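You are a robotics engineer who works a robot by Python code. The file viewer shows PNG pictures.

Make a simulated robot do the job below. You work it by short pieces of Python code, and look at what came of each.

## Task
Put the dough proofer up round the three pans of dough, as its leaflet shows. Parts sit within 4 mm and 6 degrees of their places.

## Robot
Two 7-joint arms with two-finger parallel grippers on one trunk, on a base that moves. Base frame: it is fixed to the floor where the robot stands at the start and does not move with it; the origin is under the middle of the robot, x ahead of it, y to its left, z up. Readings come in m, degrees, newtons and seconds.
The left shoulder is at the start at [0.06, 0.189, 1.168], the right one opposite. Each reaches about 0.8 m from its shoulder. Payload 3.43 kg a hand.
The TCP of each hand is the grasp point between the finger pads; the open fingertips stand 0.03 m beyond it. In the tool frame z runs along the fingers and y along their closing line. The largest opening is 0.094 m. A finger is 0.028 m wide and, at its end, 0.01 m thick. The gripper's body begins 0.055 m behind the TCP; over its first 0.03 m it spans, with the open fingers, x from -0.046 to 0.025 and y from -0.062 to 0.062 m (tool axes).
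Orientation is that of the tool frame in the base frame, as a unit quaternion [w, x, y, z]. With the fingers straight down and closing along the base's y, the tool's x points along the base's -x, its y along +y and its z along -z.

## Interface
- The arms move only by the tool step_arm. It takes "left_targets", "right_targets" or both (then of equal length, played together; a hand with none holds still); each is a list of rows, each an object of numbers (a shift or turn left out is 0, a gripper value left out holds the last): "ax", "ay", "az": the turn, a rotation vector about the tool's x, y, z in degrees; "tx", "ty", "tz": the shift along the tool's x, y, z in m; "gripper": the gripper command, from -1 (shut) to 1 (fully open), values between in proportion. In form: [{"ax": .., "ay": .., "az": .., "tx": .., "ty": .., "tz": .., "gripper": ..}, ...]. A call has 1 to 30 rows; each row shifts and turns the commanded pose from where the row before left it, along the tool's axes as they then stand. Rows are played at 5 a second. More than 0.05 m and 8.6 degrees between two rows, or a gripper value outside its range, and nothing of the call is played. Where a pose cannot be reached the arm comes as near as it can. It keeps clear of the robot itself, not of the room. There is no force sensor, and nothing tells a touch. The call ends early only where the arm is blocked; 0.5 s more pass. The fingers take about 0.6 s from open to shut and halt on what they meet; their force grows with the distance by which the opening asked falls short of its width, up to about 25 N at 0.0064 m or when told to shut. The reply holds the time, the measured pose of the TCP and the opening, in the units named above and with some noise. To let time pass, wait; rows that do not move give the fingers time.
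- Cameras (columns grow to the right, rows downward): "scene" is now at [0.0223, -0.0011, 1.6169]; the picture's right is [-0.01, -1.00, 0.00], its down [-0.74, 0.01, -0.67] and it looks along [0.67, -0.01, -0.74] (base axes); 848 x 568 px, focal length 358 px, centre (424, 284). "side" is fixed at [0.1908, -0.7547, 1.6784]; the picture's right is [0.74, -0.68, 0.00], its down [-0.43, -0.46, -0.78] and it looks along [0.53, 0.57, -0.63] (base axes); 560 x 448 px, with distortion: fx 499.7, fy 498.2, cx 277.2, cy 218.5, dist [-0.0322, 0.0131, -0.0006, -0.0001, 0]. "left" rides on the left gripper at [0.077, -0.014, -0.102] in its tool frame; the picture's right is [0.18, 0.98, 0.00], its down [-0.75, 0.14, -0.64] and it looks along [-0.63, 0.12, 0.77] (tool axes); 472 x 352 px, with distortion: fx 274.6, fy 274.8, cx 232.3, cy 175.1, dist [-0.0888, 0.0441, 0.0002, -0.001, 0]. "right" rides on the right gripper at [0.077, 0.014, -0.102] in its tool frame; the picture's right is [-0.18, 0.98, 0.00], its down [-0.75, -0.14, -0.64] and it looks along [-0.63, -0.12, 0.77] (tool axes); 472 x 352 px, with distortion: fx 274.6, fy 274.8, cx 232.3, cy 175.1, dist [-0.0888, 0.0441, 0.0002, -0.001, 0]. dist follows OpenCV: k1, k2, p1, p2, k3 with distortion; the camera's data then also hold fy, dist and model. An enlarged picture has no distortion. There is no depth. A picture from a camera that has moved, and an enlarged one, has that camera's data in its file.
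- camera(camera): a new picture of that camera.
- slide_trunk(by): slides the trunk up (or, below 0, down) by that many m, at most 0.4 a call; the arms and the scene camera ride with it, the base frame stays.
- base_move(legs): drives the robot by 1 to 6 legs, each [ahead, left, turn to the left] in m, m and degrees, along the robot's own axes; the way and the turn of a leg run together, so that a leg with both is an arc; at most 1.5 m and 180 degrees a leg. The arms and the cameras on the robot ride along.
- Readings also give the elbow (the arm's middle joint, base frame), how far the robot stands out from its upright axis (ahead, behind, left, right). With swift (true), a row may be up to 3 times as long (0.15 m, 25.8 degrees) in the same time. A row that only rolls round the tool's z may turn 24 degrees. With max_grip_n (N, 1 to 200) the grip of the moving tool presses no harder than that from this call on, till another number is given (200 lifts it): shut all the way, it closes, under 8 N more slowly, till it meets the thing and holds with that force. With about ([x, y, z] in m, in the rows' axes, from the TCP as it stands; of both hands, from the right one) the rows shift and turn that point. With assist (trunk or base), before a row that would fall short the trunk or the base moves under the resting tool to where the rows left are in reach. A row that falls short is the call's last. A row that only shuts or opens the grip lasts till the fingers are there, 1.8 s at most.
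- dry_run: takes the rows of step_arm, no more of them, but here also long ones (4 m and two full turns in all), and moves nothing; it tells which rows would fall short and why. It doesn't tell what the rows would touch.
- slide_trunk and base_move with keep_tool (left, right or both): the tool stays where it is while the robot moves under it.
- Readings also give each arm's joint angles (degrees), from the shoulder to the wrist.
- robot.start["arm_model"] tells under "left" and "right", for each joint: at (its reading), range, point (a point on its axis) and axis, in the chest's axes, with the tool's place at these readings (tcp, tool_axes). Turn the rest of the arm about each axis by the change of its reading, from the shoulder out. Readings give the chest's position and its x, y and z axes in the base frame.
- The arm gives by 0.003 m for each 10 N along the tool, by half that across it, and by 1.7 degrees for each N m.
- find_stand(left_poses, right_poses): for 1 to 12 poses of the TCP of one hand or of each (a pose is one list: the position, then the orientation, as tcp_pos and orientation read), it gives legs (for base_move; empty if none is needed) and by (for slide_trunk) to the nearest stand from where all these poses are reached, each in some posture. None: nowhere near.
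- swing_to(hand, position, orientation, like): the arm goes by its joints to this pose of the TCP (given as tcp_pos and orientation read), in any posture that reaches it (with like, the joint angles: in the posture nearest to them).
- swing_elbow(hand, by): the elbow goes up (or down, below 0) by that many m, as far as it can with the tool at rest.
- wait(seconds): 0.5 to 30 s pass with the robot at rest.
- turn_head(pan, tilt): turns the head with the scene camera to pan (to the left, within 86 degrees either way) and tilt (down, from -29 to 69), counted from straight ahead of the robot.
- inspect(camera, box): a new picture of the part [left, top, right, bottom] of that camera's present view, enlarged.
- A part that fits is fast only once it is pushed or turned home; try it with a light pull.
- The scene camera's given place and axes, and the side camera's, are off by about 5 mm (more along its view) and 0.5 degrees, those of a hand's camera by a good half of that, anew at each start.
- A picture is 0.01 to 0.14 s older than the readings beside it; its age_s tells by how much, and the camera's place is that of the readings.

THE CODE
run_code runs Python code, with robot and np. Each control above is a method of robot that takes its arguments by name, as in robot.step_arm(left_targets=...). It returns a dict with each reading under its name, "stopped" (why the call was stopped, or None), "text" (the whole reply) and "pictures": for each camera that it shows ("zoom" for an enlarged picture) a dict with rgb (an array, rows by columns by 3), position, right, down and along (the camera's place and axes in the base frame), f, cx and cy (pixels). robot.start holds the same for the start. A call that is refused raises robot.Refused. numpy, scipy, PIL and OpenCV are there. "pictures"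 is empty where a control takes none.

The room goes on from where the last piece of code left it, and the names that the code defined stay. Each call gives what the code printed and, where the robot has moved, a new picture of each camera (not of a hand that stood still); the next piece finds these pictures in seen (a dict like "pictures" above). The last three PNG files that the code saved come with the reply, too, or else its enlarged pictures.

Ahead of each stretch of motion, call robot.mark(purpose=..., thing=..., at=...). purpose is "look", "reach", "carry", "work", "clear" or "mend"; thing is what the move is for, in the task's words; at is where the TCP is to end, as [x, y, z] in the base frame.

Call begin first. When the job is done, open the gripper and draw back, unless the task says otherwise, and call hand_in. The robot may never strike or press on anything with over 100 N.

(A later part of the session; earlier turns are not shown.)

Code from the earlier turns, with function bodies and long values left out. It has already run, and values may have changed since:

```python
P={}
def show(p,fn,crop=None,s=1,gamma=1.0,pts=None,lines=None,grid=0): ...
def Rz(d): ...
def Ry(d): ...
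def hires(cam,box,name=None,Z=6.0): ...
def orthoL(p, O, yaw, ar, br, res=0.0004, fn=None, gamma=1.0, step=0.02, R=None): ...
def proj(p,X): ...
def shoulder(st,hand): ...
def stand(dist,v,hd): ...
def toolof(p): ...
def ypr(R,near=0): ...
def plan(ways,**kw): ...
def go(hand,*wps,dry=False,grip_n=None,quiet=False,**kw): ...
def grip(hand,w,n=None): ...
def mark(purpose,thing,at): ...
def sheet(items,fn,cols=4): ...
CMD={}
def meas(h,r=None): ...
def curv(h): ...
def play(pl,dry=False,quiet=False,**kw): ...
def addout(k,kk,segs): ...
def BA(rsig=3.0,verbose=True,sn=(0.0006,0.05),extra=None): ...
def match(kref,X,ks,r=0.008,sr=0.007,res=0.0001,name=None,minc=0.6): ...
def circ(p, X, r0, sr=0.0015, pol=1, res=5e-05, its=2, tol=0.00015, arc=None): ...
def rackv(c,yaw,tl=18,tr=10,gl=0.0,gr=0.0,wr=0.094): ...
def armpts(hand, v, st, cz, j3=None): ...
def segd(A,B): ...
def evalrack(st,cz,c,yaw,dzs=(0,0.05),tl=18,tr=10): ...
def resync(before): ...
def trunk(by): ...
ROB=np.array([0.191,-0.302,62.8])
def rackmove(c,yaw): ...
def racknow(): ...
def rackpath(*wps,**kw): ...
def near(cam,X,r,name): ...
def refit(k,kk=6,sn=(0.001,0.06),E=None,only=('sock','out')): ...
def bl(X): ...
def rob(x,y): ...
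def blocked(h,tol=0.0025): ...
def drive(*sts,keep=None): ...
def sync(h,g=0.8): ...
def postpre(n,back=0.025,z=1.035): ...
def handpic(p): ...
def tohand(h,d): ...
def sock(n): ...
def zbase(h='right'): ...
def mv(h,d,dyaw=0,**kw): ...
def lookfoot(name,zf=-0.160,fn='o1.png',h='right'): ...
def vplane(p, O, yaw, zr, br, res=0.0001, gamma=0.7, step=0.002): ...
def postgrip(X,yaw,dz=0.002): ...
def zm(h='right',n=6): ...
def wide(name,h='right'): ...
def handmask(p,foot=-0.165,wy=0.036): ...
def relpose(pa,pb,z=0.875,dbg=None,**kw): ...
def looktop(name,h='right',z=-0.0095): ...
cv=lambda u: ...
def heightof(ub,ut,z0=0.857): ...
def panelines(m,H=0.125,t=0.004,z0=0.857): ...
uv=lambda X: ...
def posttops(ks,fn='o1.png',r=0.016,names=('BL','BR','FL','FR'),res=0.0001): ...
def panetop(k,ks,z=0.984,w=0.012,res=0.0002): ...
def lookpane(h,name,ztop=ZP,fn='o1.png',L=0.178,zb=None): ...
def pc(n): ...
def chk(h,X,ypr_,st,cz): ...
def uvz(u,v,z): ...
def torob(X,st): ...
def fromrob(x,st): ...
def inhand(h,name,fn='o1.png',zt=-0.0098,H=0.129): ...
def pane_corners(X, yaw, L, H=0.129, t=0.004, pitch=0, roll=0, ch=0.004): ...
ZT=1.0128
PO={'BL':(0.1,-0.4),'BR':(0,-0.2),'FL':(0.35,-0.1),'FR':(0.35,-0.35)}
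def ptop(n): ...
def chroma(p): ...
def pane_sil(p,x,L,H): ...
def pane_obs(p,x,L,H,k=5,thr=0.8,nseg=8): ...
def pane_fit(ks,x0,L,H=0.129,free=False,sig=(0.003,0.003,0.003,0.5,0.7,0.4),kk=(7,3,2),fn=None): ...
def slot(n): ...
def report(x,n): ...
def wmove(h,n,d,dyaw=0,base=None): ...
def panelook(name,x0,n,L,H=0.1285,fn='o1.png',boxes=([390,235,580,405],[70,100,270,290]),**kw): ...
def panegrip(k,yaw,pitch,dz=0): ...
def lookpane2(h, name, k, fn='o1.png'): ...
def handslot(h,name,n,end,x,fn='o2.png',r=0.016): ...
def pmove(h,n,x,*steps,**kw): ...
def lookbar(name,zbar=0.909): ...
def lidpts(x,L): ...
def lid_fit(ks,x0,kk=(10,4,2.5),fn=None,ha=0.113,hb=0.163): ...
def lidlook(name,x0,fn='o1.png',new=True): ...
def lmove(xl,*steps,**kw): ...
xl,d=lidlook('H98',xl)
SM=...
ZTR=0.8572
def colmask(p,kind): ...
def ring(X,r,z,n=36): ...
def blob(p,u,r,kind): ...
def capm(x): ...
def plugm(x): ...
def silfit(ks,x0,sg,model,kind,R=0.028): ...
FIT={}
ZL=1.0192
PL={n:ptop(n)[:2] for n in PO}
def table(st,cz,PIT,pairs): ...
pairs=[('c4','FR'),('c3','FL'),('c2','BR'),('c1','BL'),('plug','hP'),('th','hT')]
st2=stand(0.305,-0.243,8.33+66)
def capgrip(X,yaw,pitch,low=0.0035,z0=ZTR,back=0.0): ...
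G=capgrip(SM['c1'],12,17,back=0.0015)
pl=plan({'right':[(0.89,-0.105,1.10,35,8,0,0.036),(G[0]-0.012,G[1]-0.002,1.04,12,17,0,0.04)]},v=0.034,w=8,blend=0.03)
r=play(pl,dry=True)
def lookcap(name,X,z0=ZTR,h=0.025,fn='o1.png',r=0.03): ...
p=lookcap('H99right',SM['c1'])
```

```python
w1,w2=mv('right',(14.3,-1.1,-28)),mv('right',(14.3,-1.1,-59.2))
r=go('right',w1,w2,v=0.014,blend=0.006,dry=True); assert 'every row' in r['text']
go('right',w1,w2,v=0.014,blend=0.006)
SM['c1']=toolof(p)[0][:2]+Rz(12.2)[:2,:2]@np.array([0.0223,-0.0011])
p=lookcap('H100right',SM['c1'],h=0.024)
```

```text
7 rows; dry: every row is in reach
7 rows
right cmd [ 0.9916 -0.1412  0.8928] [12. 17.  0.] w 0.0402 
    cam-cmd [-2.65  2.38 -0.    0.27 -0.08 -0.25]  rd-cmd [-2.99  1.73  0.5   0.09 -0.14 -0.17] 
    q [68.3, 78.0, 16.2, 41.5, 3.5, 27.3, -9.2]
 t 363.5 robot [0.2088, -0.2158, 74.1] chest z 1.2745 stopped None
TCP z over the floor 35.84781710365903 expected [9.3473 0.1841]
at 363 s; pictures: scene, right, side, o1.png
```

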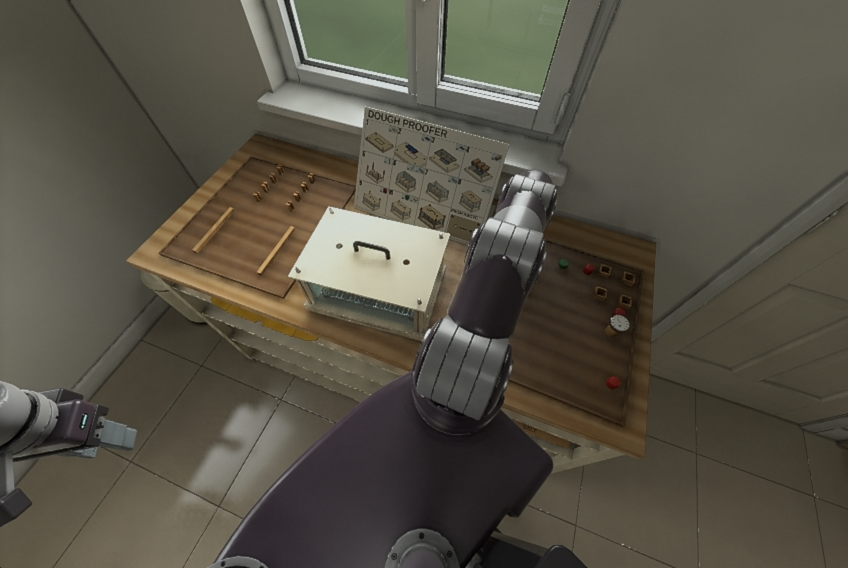

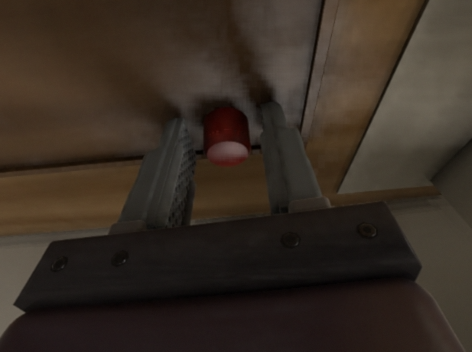

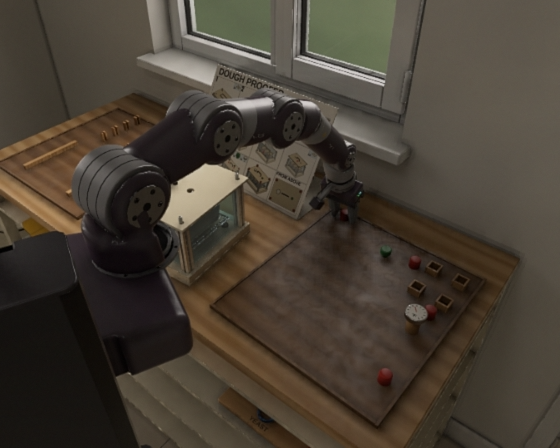

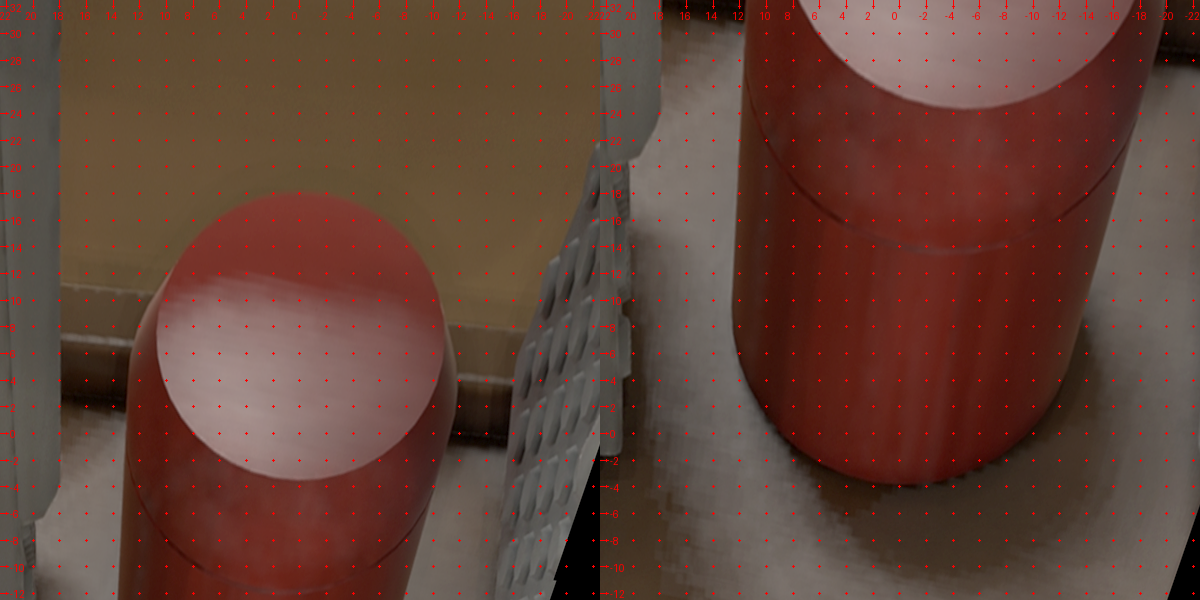

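```python
grip('right',0,n=25)
p=lookcap('H101right',SM['c1'],h=0.023)
c=CMD['right'].copy()
def capplace(n,yaw,off,zrel,up):
    # off: cap axis ahead of the TCP; zrel: TCP over the cap's lower rim; up: rim over the lid
    return np.r_[PL[n]-Rz(yaw)[:2,0]*off,ZL+zrel+up]
yw=55; T=capplace('BL',yw,0.0092,0.036,0.016+0.014)-np.array([-0.0015,0.0015,0])
pl=plan({'right':[(c[0]-0.002,c[1]-0.001,0.95),(0.87,-0.11,1.08,22),(0.80,0.02,1.125,35),(T[0]+0.01,T[1]-0.03,1.115,yw),(T[0],T[1],T[2]+0.012,yw),(T[0],T[1],T[2],yw)]},v=0.038,blend=0.02)
print(pl['right'][1].round(3)); r=play(pl,dry=True)
r=go('right',(0.8,0,1.12,35),(T[0],T[1],1.1,yw),(T[0],T[1],1.045),dry=True)
```

```text
right cmd [ 0.9916 -0.1412  0.8928] [12. 17.  0.] w 0.0248 
    cam-cmd [-2.2   2.43  0.42  0.28 -0.12 -0.28]  rd-cmd [-2.59  1.73  1.    0.09 -0.14 -0.17] 
    q [68.3, 78.2, 16.0, 41.3, 3.4, 27.6, -9.1]
 t 364.0 robot [0.2088, -0.2158, 74.1] chest z 1.2745 stopped None
TCP z over the floor 36.31011213092261 expected [8.8976 0.2282]
[[ 0.991 -0.141  0.905 12.    17.     0.     0.   ]
 [ 0.99  -0.142  0.929 12.    17.     0.     0.   ]
 [ 0.978 -0.139  0.963 12.993 17.     0.     0.   ]
 [ 0.953 -0.132  0.989 15.031 17.     0.     0.   ]
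 [ 0.929 -0.126  1.016 17.071 17.     0.     0.   ]
 [ 0.905 -0.119  1.042 19.111 17.     0.     0.   ]
 [ 0.88  -0.113  1.069 21.166 17.     0.     0.   ]
 [ 0.859 -0.09   1.087 23.998 17.     0.     0.   ]
 [ 0.843 -0.059  1.098 27.084 17.     0.     0.   ]
 [ 0.826 -0.028  1.108 30.169 17.     0.     0.   ]
 [ 0.809  0.003  1.119 33.255 17.     0.     0.   ]
 [ 0.794  0.035  1.124 36.329 17.     0.     0.   ]
 [ 0.779  0.069  1.123 39.319 17.     0.     0.   ]
 [ 0.765  0.102  1.121 42.307 17.     0.     0.   ]
 [ 0.75   0.136  1.12  45.295 17.     0.     0.   ]
 [ 0.736  0.169  1.118 48.283 17.     0.     0.   ]
 [ 0.721  0.203  1.117 51.271 17.     0.     0.   ]
 [ 0.707  0.237  1.115 54.153 17.     0.     0.   ]
 [ 0.698  0.261  1.106 55.    17.     0.     0.   ]
 [ 0.693  0.274  1.094 55.    17.     0.     0.   ]
 [ 0.693  0.275  1.085 55.    17.     0.     0.   ]]
21 rows; dry: every row is in reach
19 rows; dry: every row is in reach
at 364 s; pictures: scene, right, side, o1.png
```

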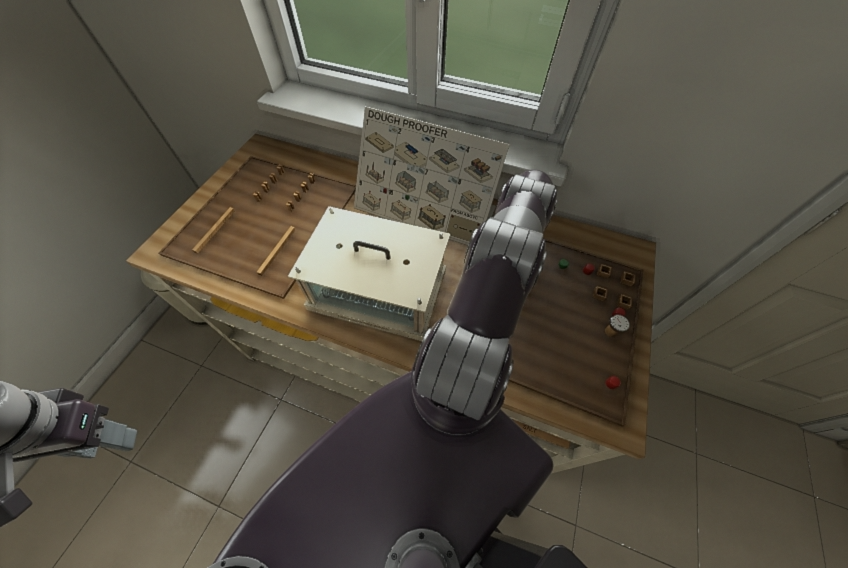

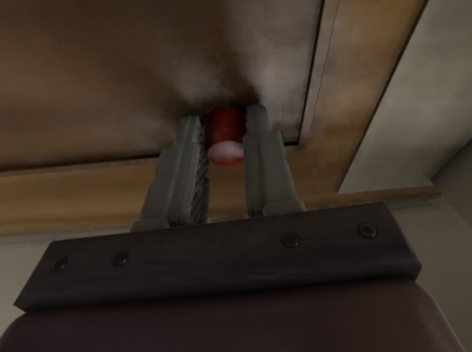

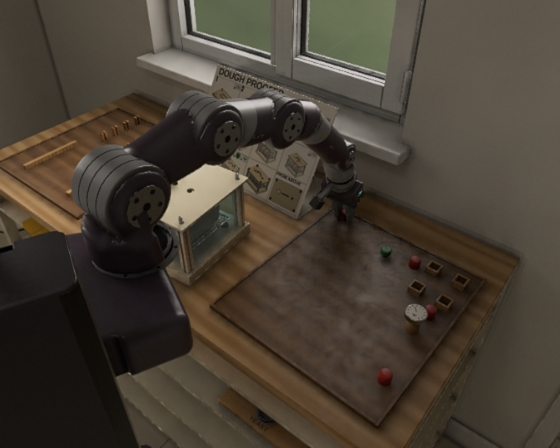

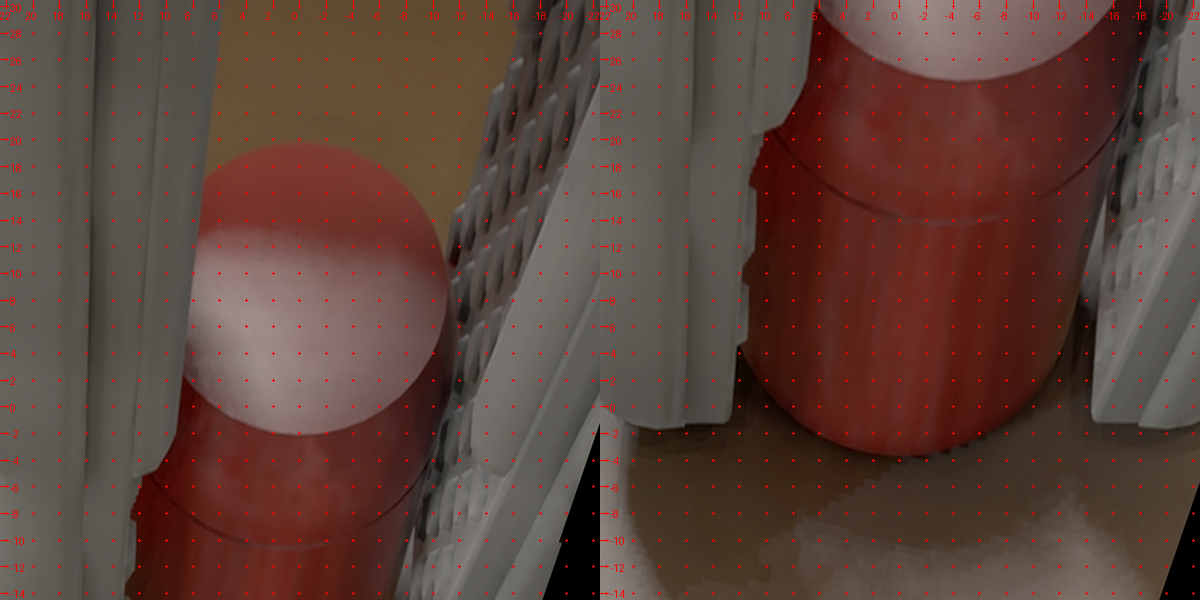

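```python
mark('carry','cap',(T[0],T[1],1.055)); play(pl)
ZPIN=ZT+0.022
def lookpin(name,n,zrel,hcap=0.023,fn='o1.png',ar=(-0.018,0.03),br=(-0.02,0.02),zs=None):
    a,b=meas('right'); p=hires('right',[150,20,310,190],name); t,R=toolof(p); yw=ypr(R,CMD['right'][3])[0]; dz=(a[2]-b[2])/2
    zs=zs or (t[2]-zrel+hcap,ZPIN+dz,ZL+dz)
    sheet([orthoL(p,np.r_[t[:2],z],yw,ar,br,0.00009,None,gamma=0.9,step=0.002) for z in zs],fn,3)
    print('rim over lid %.1f'%((t[2]-dz-zrel-ZL)*1000),'expected',(Rz(-yw)[:2,:2]@(PL[n]-t[:2])*1000).round(2),'pitch',ypr(R,yw)[1:].round(2)); return p
p=lookpin('H102right','BL',0.0363); show(p,'o2.png',s=0.8)
```

```text
21 rows
right cmd [0.693  0.275  1.0852] [55. 17.  0.] w 0.0248 
    cam-cmd [-0.99  1.72 -1.63  0.07  0.03 -0.18]  rd-cmd [-2.01  1.7  -0.4   0.2  -0.03 -0.31] 
    q [14.3, 43.3, 21.6, 64.4, -2.9, 33.8, 7.1]
 t 369.2 robot [0.2088, -0.2158, 74.1] chest z 1.2742 stopped None
rim over lid 28.7 expected [8.73 0.28] pitch [17.03 -0.18]
at 369 s; pictures: scene, right, side, o1.png, o2.png
```

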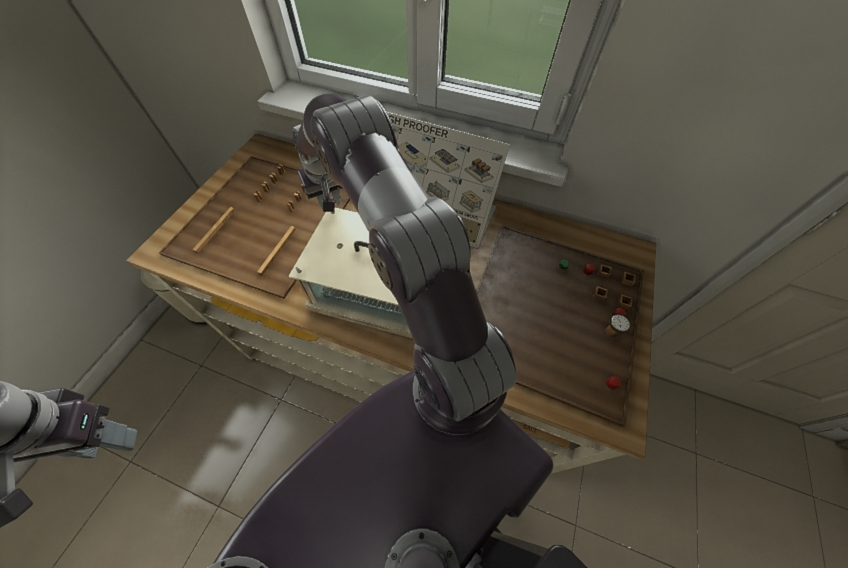

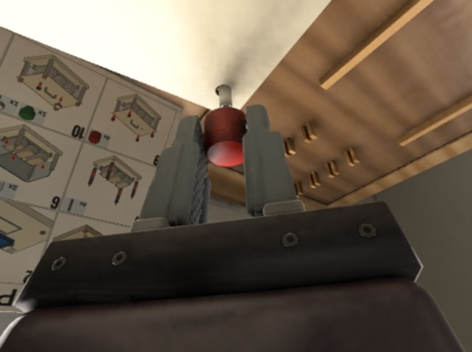

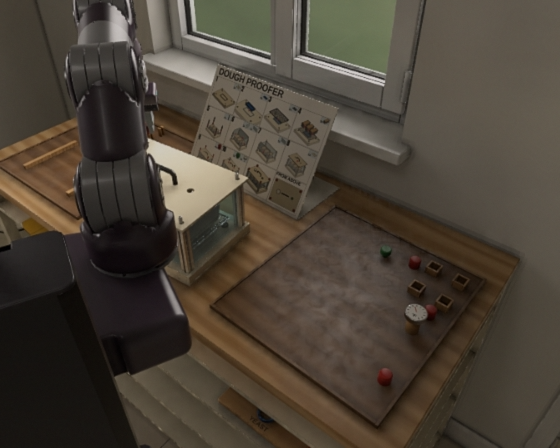

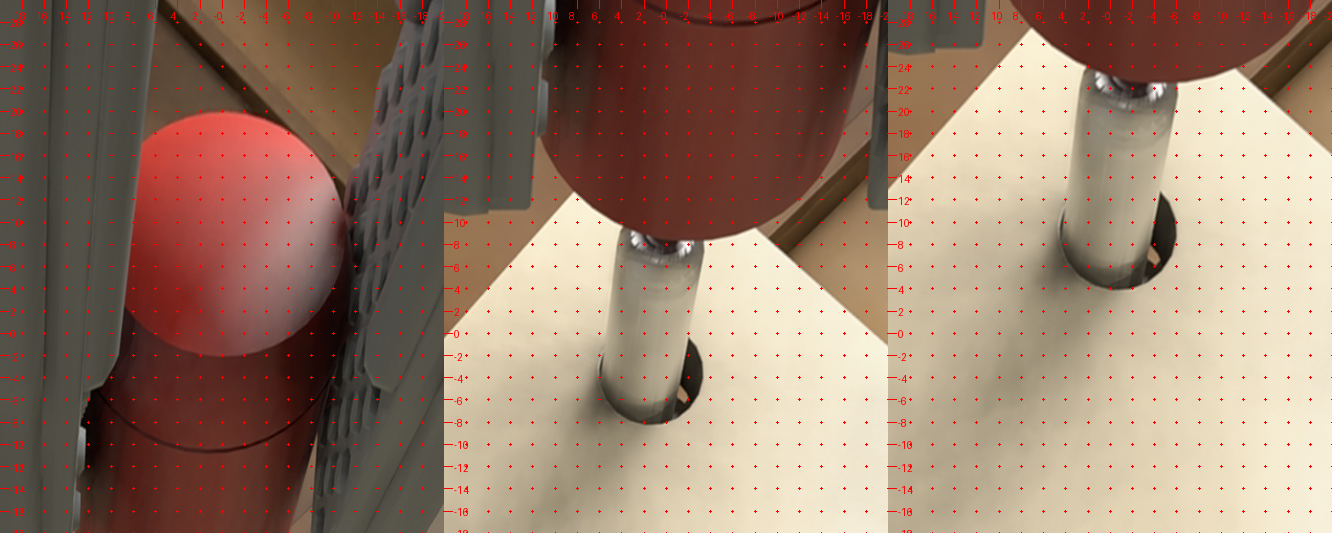

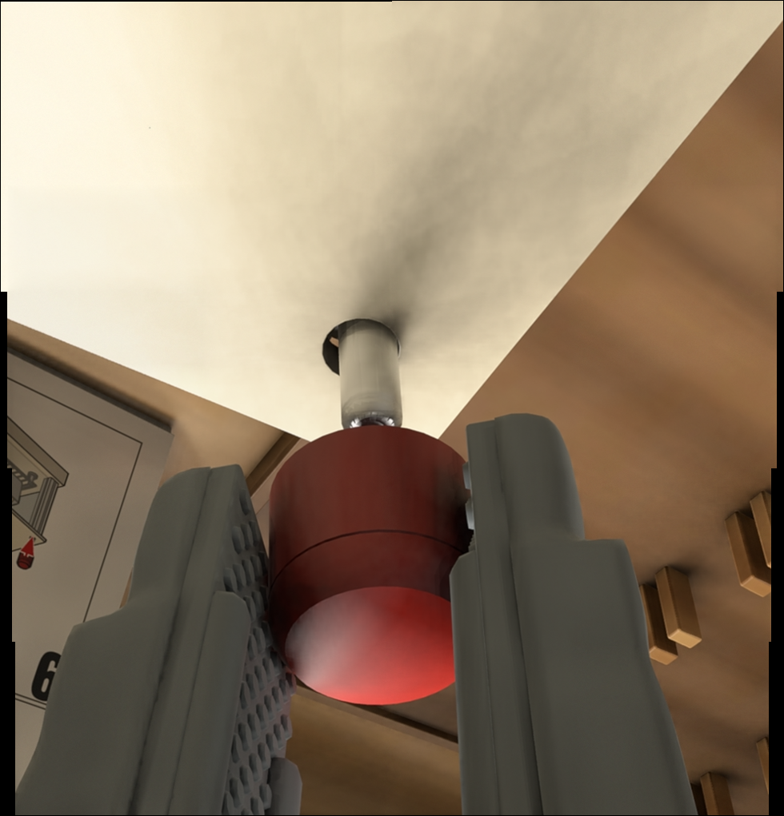

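```python
go('right',mv('right',(0.1,0.5,-10)),mv('right',(0.1,0.5,-19)),v=0.005,blend=0.001,ease=(0,1))
p=lookpin('H103right','BL',0.0363); wide('Wa')
```

```text
5 rows
right cmd [0.6927 0.2754 1.0662] [55. 17.  0.] w 0.0248 
    cam-cmd [-1.16  3.77 -1.83  0.08 -0.02 -0.2 ]  rd-cmd [-0.26  2.33  0.3   0.2  -0.03 -0.31] 
    q [14.2, 45.3, 22.2, 63.6, -3.1, 31.9, 7.4]
 t 370.5 robot [0.2088, -0.2158, 74.1] chest z 1.2742 stopped None
rim over lid 9.9 expected [ 7.04 -1.53] pitch [16.98 -0.2 ]
at 371 s; pictures: scene, right, side, o1.png
```

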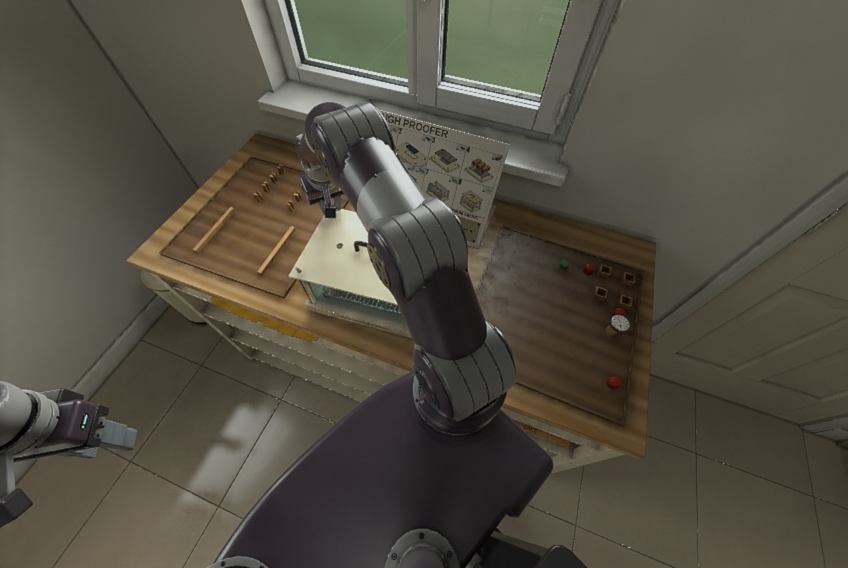

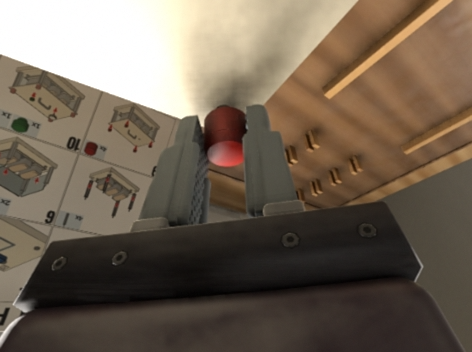

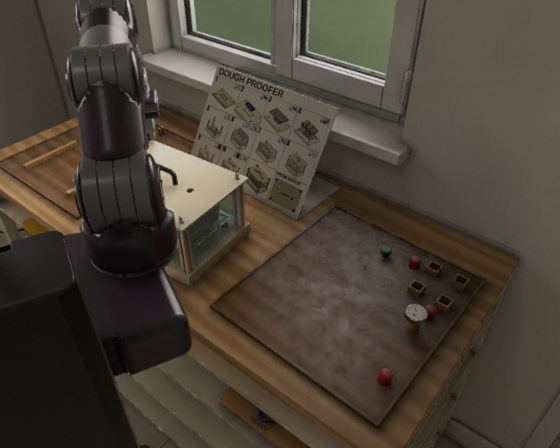

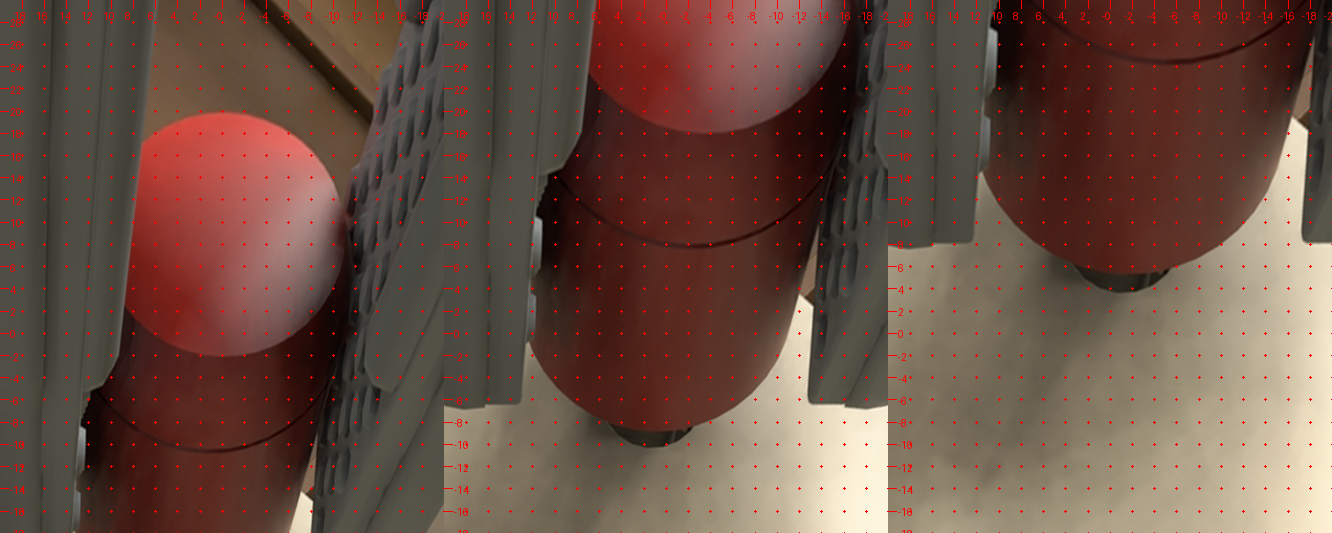

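```python
c=CMD['right'].copy(); mark('work','cap',(c[0],c[1],1.055))
go('right',mv('right',(0,-0.3,-9)),mv('right',(0,-0.3,-17)),v=0.004,blend=0.001,ease=(0,1))
p=lookpin('H104right','BL',0.0363); wide('Wb'); print(relpose(P['Wa'],P['Wb'],z=ZTR,foot=-0.04))
```

```text
5 rows
right cmd [0.6929 0.2752 1.0492] [55. 17.  0.] w 0.0248 
    cam-cmd [-1.71  3.13  7.25  0.04  0.62 -0.25]  rd-cmd [-2.31  2.71  7.7   0.16  0.6  -0.37] 
    q [14.2, 46.6, 22.6, 63.0, -3.5, 30.4, 7.7]
 t 371.6 robot [0.2088, -0.2159, 74.1] chest z 1.2741 stopped None
rim over lid 1.2 expected [ 7.88 -1.31] pitch [17.62 -0.25]
(array([-0.69,  0.1 , -9.16]), array([ 0.406, -0.416,  0.027]), 0.087)
at 372 s; pictures: scene, right, side, o1.png
```

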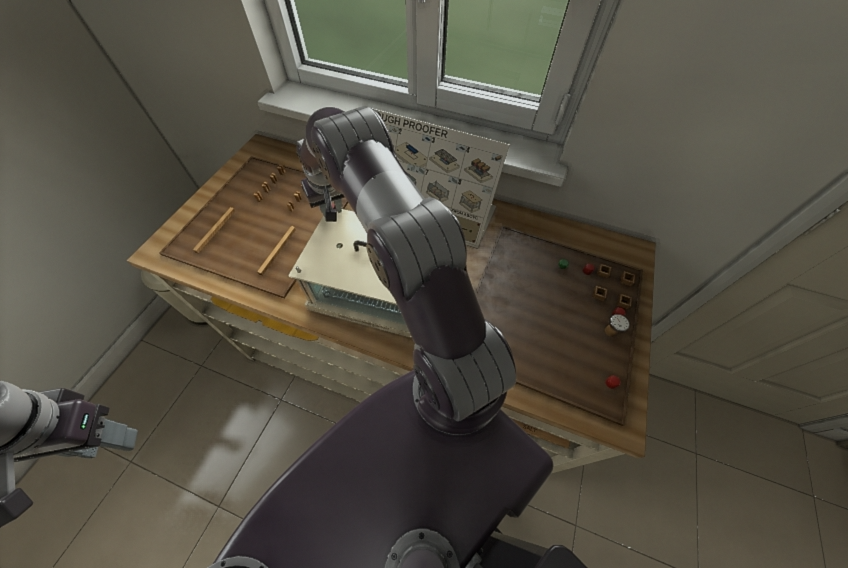

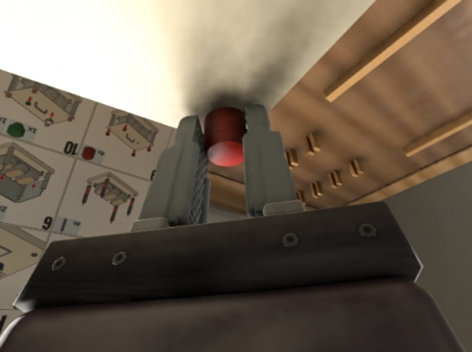

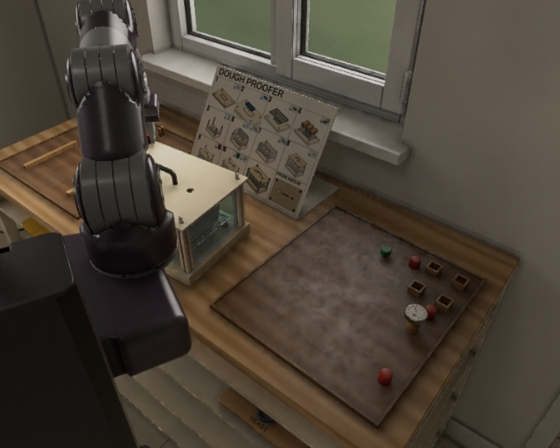

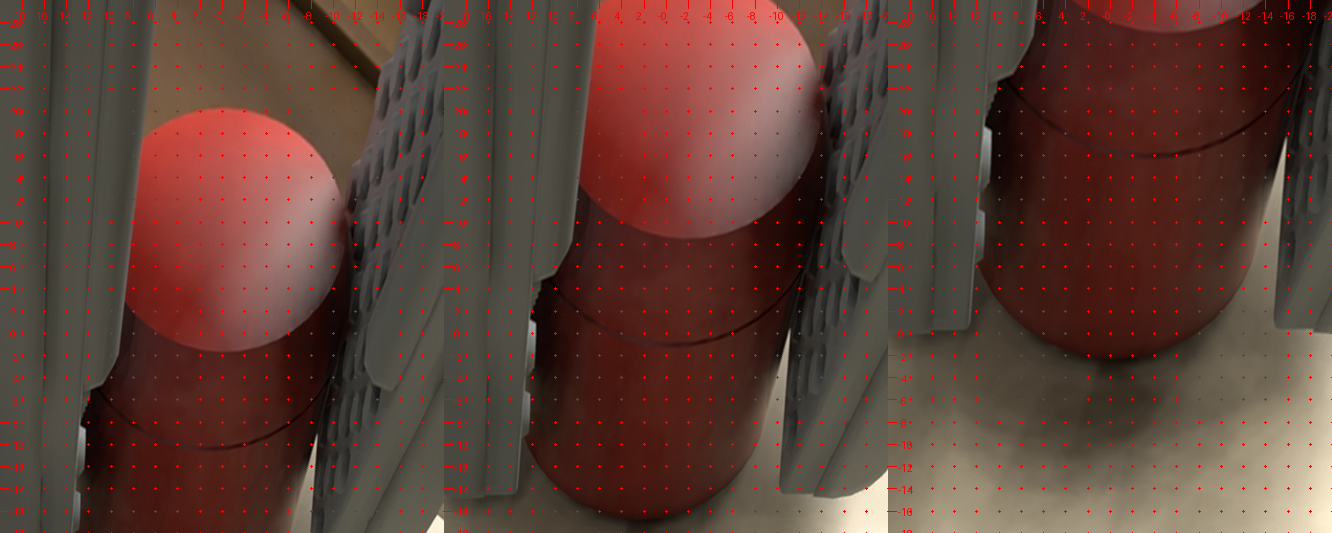

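```python
go('right',mv('right',(0,0,11.5)),v=0.004,ease=(0,1))
wide('Wc'); print(relpose(P['Wb'],P['Wc'],z=ZTR,foot=-0.04))
def lidview(ks,fn='o1.png',zrel=0.0363,pitch=17):
    ims=[]
    for k in ks:
        q=handpic(P[k]); R=Ry(pitch)
        ims.append(orthoL(q,R@np.array([0,0,-zrel]),0,(-0.03,0.03),(-0.06,0.06),0.0001,None,gamma=0.9,step=0.004,R=R))
    sheet(ims,fn,1)
lidview(['Wb','Wc'])
```

```text
4 rows
right cmd [0.6929 0.2752 1.0607] [55. 17.  0.] w 0.0248 
    cam-cmd [-1.09  2.48 -3.86  0.07 -0.01  0.02]  rd-cmd [-0.91  1.91 -2.3   0.14  0.02  0.06] 
    q [14.4, 45.9, 22.6, 63.5, -2.6, 31.1, 6.9]
 t 372.8 robot [0.2088, -0.2158, 74.1] chest z 1.2737 stopped None
(array([ 1.47, -0.42,  1.73]), array([-0.276,  0.585, -0.031]), 0.051)
at 373 s; pictures: scene, side, o1.png
```

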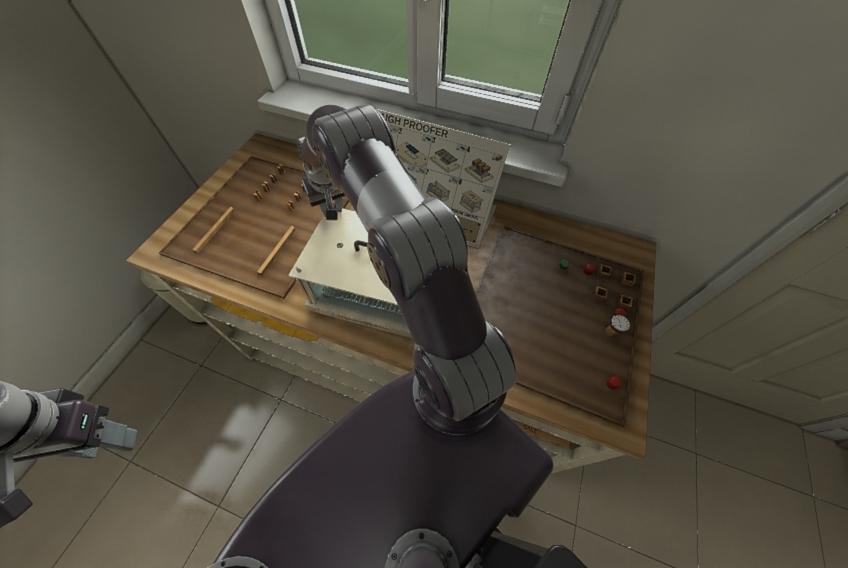

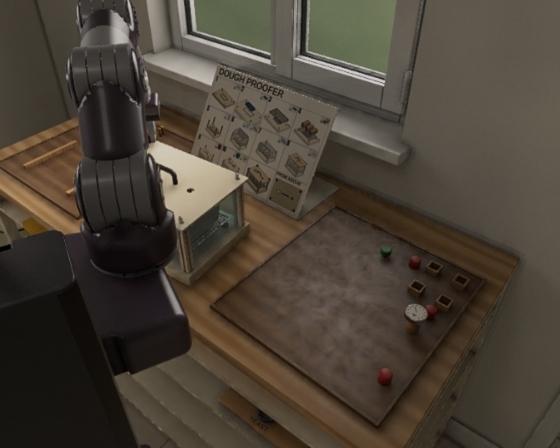

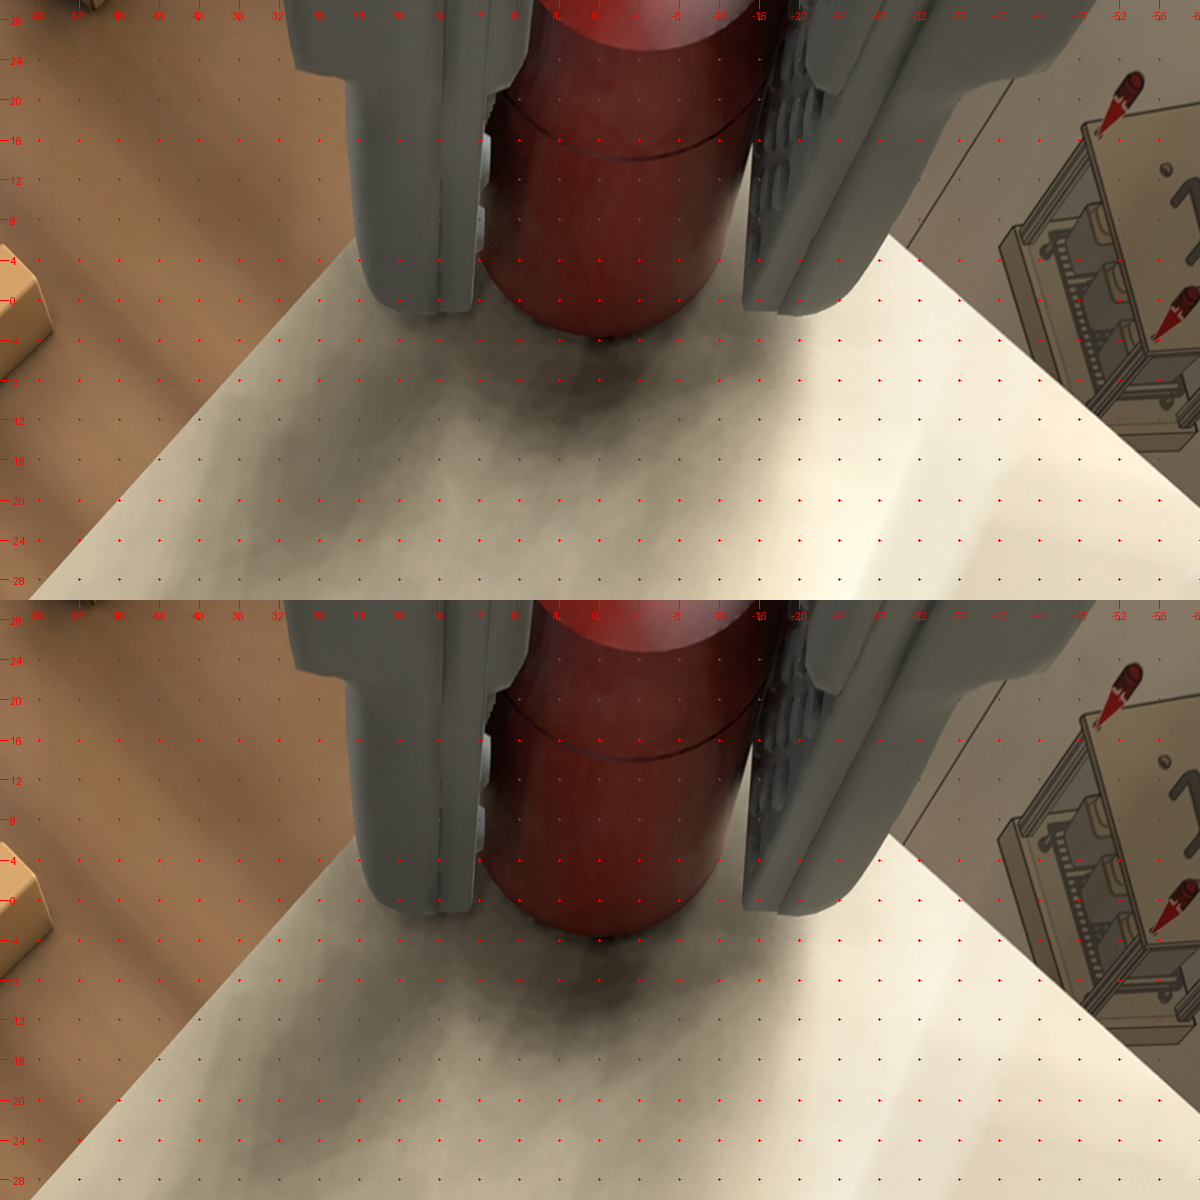

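```python
go('right',mv('right',(0,0,-4.5)),v=0.004,ease=(0,0),quiet=True)
c=CMD['right'].copy(); mark('clear','cap',(c[0],c[1],1.12)); grip('right',0.038)
G=capgrip(SM['c2'],-48,22,back=0.002); print(G)
pre=G-Rz(-48)[:,0]*0.012+[0,0,0.055]
pl=plan({'right':[(c[0],c[1],1.115),(0.80,0.02,1.12,15,18),(0.92,-0.26,1.02,-35,21),(pre[0]-0.004,pre[1]+0.006,0.975,-48,22),(pre[0],pre[1],pre[2],-48,22)]},v=0.04,w=8,blend=0.018)
print(pl['right'][1].round(3)); r=play(pl,dry=True)
r=go('right',(c[0],c[1],1.115),(0.85,-0.1,1.1,0,20),tuple(pre)+(-48,22),tuple(G),dry=True)
```

```text
right cmd [0.6929 0.2752 1.0562] [55. 17.  0.] w 0.0375 
    cam-cmd [ 0.14  1.54 -2.77  0.    0.09  0.04]  rd-cmd [-0.21  1.51 -0.4   0.05 -0.02 -0.03] 
    q [14.4, 46.2, 22.7, 63.4, -2.7, 30.6, 6.9]
 t 374.1 robot [0.2088, -0.2158, 74.1] chest z 1.2734 stopped None
[ 0.9747 -0.3561  0.8938]
[[  0.693   0.275   1.069  55.     17.      0.      0.038]
 [  0.693   0.275   1.096  55.     17.      0.      0.038]
 [  0.704   0.25    1.115  51.025  17.099   0.      0.038]
 [  0.719   0.213   1.116  45.269  17.243   0.      0.038]
 [  0.734   0.176   1.117  39.513  17.387   0.      0.038]
 [  0.75    0.14    1.118  33.757  17.531   0.      0.038]
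 [  0.765   0.103   1.118  28.001  17.675   0.      0.038]
 [  0.781   0.066   1.119  22.245  17.819   0.      0.038]
 [  0.796   0.03    1.12   16.474  17.968   0.      0.038]
 [  0.811  -0.006   1.111  10.343  18.279   0.      0.038]
 [  0.826  -0.041   1.098   4.132  18.652   0.      0.038]
 [  0.841  -0.076   1.086  -2.08   19.025   0.      0.038]
 [  0.856  -0.11    1.073  -8.291  19.397   0.      0.038]
 [  0.871  -0.145   1.061 -14.503  19.77    0.      0.038]
 [  0.886  -0.18    1.049 -20.714  20.143   0.      0.038]
 [  0.901  -0.215   1.036 -26.925  20.516   0.      0.038]
 [  0.916  -0.25    1.024 -33.123  20.888   0.      0.038]
 [  0.932  -0.282   1.008 -38.558  21.274   0.      0.038]
 [  0.948  -0.314   0.99  -43.628  21.664   0.      0.038]
 [  0.96   -0.337   0.975 -47.212  21.939   0.      0.038]
 [  0.965  -0.345   0.958 -48.     22.      0.      0.038]
 [  0.967  -0.347   0.949 -48.     22.      0.      0.038]]
22 rows; dry: every row is in reach
23 rows; dry: every row is in reach
at 374 s; pictures: scene, right, side
```

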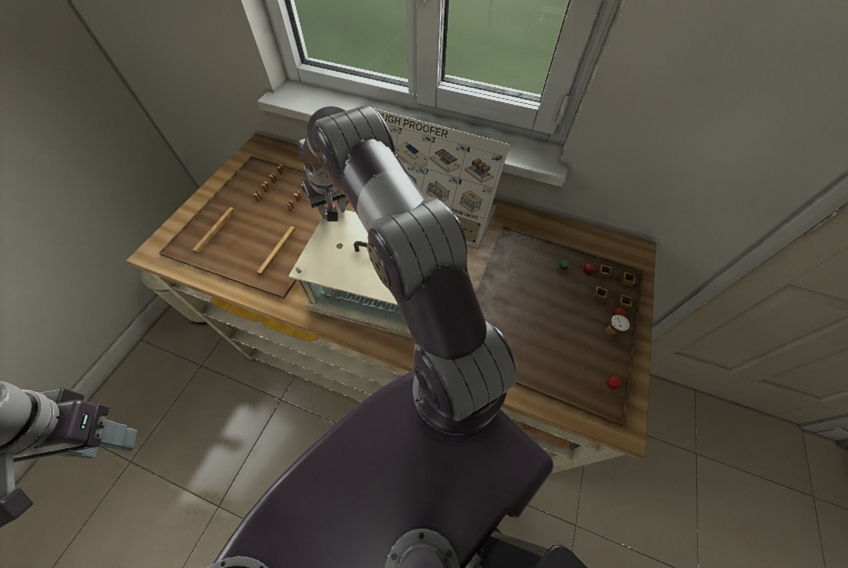

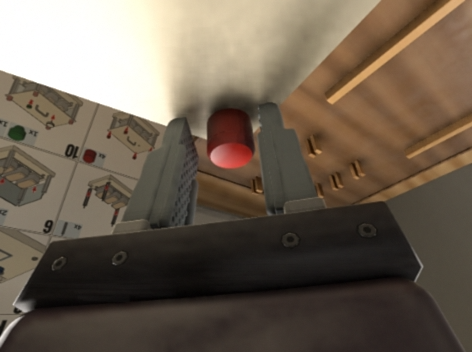

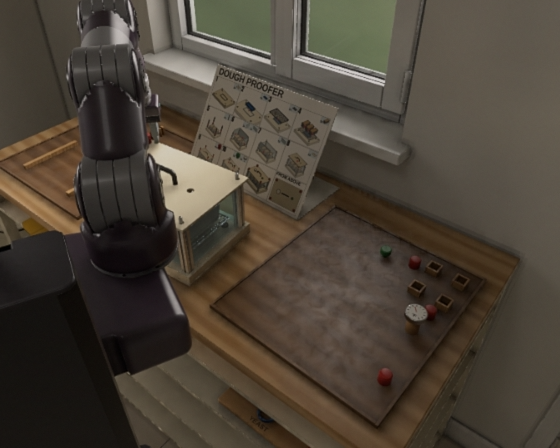

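```python
mark('reach','cap',G); play(pl)
p=lookcap('H105right',SM['c2'],h=0.023,r=0.04)
hires('scene',[280,195,460,320],'H105scene'); show(P['H105scene'],'o2.png',s=1,gamma=0.9)
```

```text
22 rows
right cmd [ 0.9667 -0.3471  0.9488] [-48.  22.   0.] w 0.0375 
    cam-cmd [-0.44  1.59  0.43  0.32  0.13 -0.27]  rd-cmd [-0.72  1.24  1.14  0.3   0.05 -0.22] 
    q [83.6, 62.7, 27.9, 45.1, -28.5, 29.8, 61.5]
 t 379.5 robot [0.2088, -0.2158, 74.1] chest z 1.2742 stopped None
TCP z over the floor 92.34298961178034 expected [24.0333 -0.8734]
at 379 s; pictures: scene, right, side, o1.png, o2.png
```

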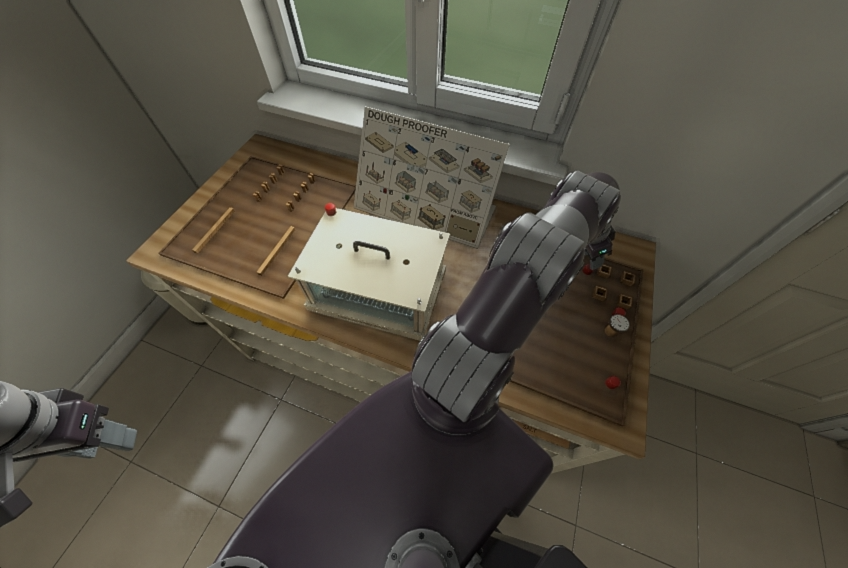

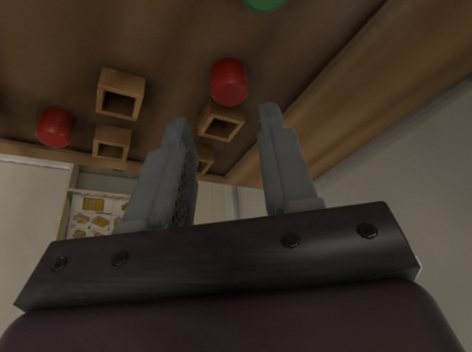

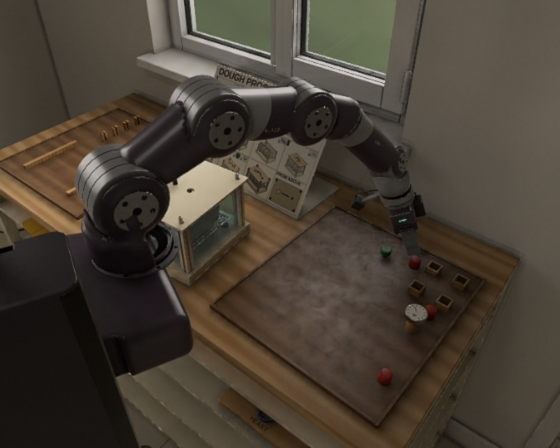

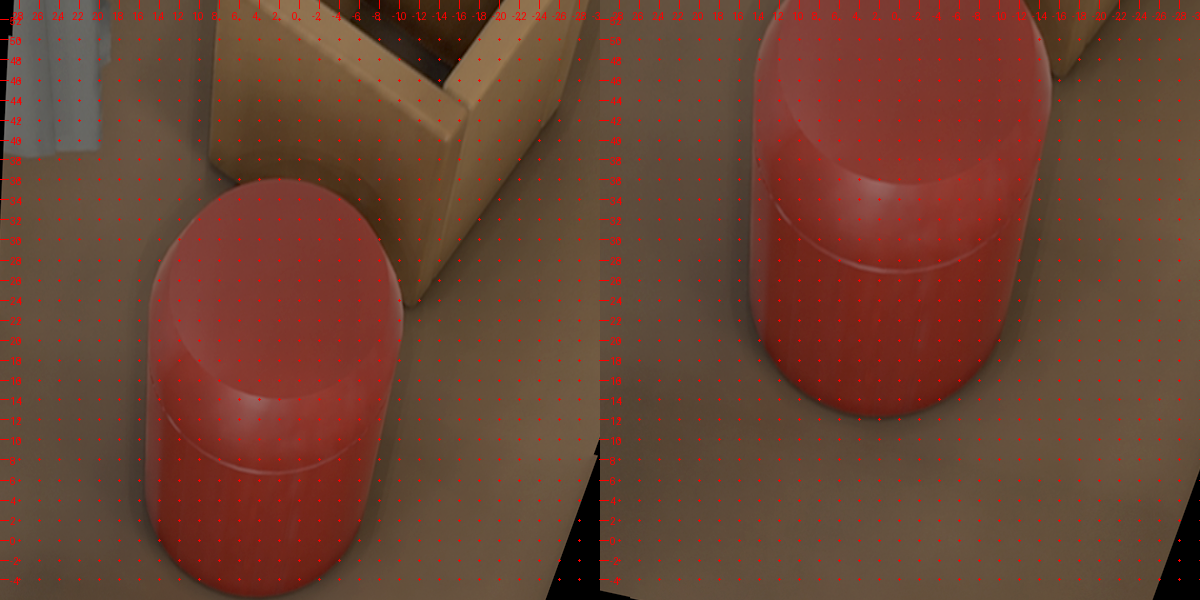

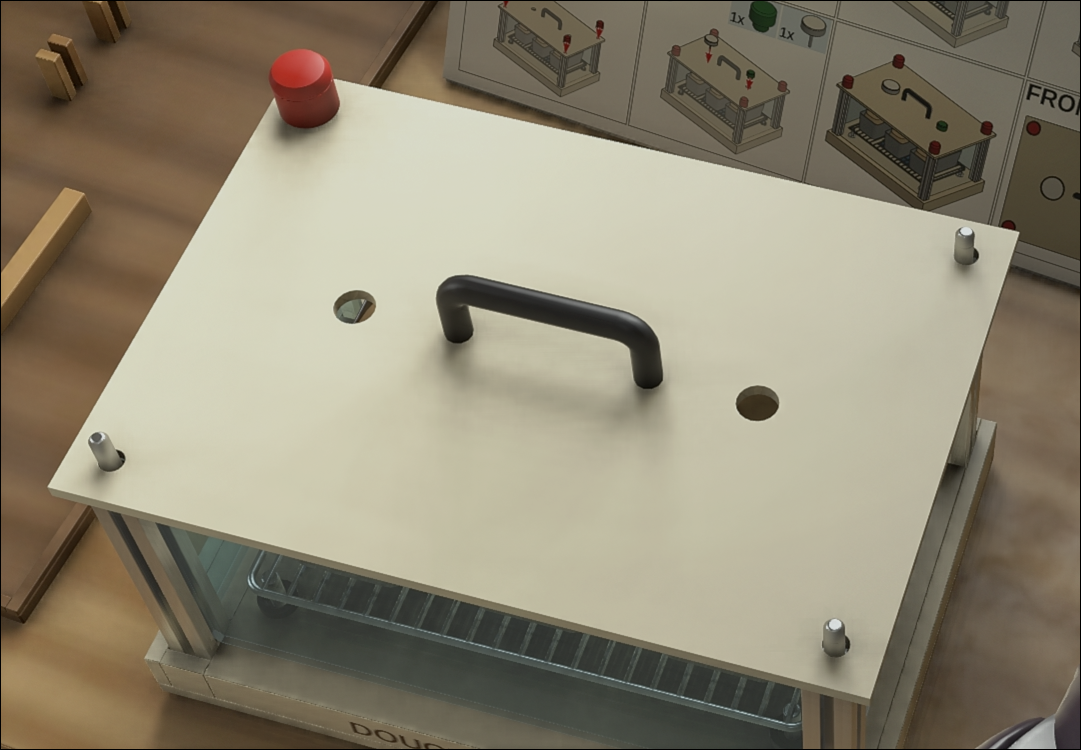

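```python
SM['c2']=toolof(p)[0][:2]+Rz(-47.7)[:2,:2]@np.array([0.0252,0.0021])
def free(h='right',tol=0.0025,ref=0):
    a,b=meas(h); d=(a[2]+b[2])/2-CMD[h][2]-ref; print('z offset',round(d*1000,1)); return abs(d)<tol
go('right',mv('right',(14.6,2.1,-26)),mv('right',(14.6,2.1,-55.5)),v=0.014,blend=0.006)
p=lookcap('H106right',SM['c2'],h=0.023,fn='o2.png')
def redat(p,X,h=0.023):
    c=blob(p,proj(p,np.r_[X[:2],ZTR+h/2])[0],400,'red'); return None if c is None else np.linalg.norm((c.max(0)+c.min(0))/2-proj(p,np.r_[X[:2],ZTR+h/2])[0])
e=redat(p,SM['c2']); print('cap off by px',e)
if free(ref=0.0007) and e is not None and e<45:
    grip('right',0,n=25); p=lookcap('H107right',SM['c2'],h=0.023)
```

```text
7 rows
right cmd [ 0.978  -0.3566  0.8933] [-48.  22.   0.] w 0.0375 
    cam-cmd [ 0.03  0.42  0.85  0.4   0.19 -0.32]  rd-cmd [-1.15  1.09  1.44  0.3   0.05 -0.22] 
    q [84.4, 77.9, 20.9, 35.0, -26.7, 31.2, 58.8]
 t 381.3 robot [0.2088, -0.2158, 74.1] chest z 1.2742 stopped None
TCP z over the floor 37.20508550193136 expected [9.4048 0.5068]
cap off by px 7.073025179397402
z offset 0.4
right cmd [ 0.978  -0.3566  0.8933] [-48.  22.   0.] w 0.0249 
    cam-cmd [-0.22  0.91  0.61  0.42  0.17 -0.36]  rd-cmd [-1.45  1.59  1.14  0.37  0.07 -0.34] 
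    q [84.3, 77.9, 20.9, 35.0, -26.7, 31.2, 58.9]
 t 381.8 robot [0.2088, -0.2158, 74.1] chest z 1.2742 stopped None
TCP z over the floor 36.93710925392857 expected [9.9359 0.3538]
at 382 s; pictures: scene, right, side, o2.png, o1.png
```

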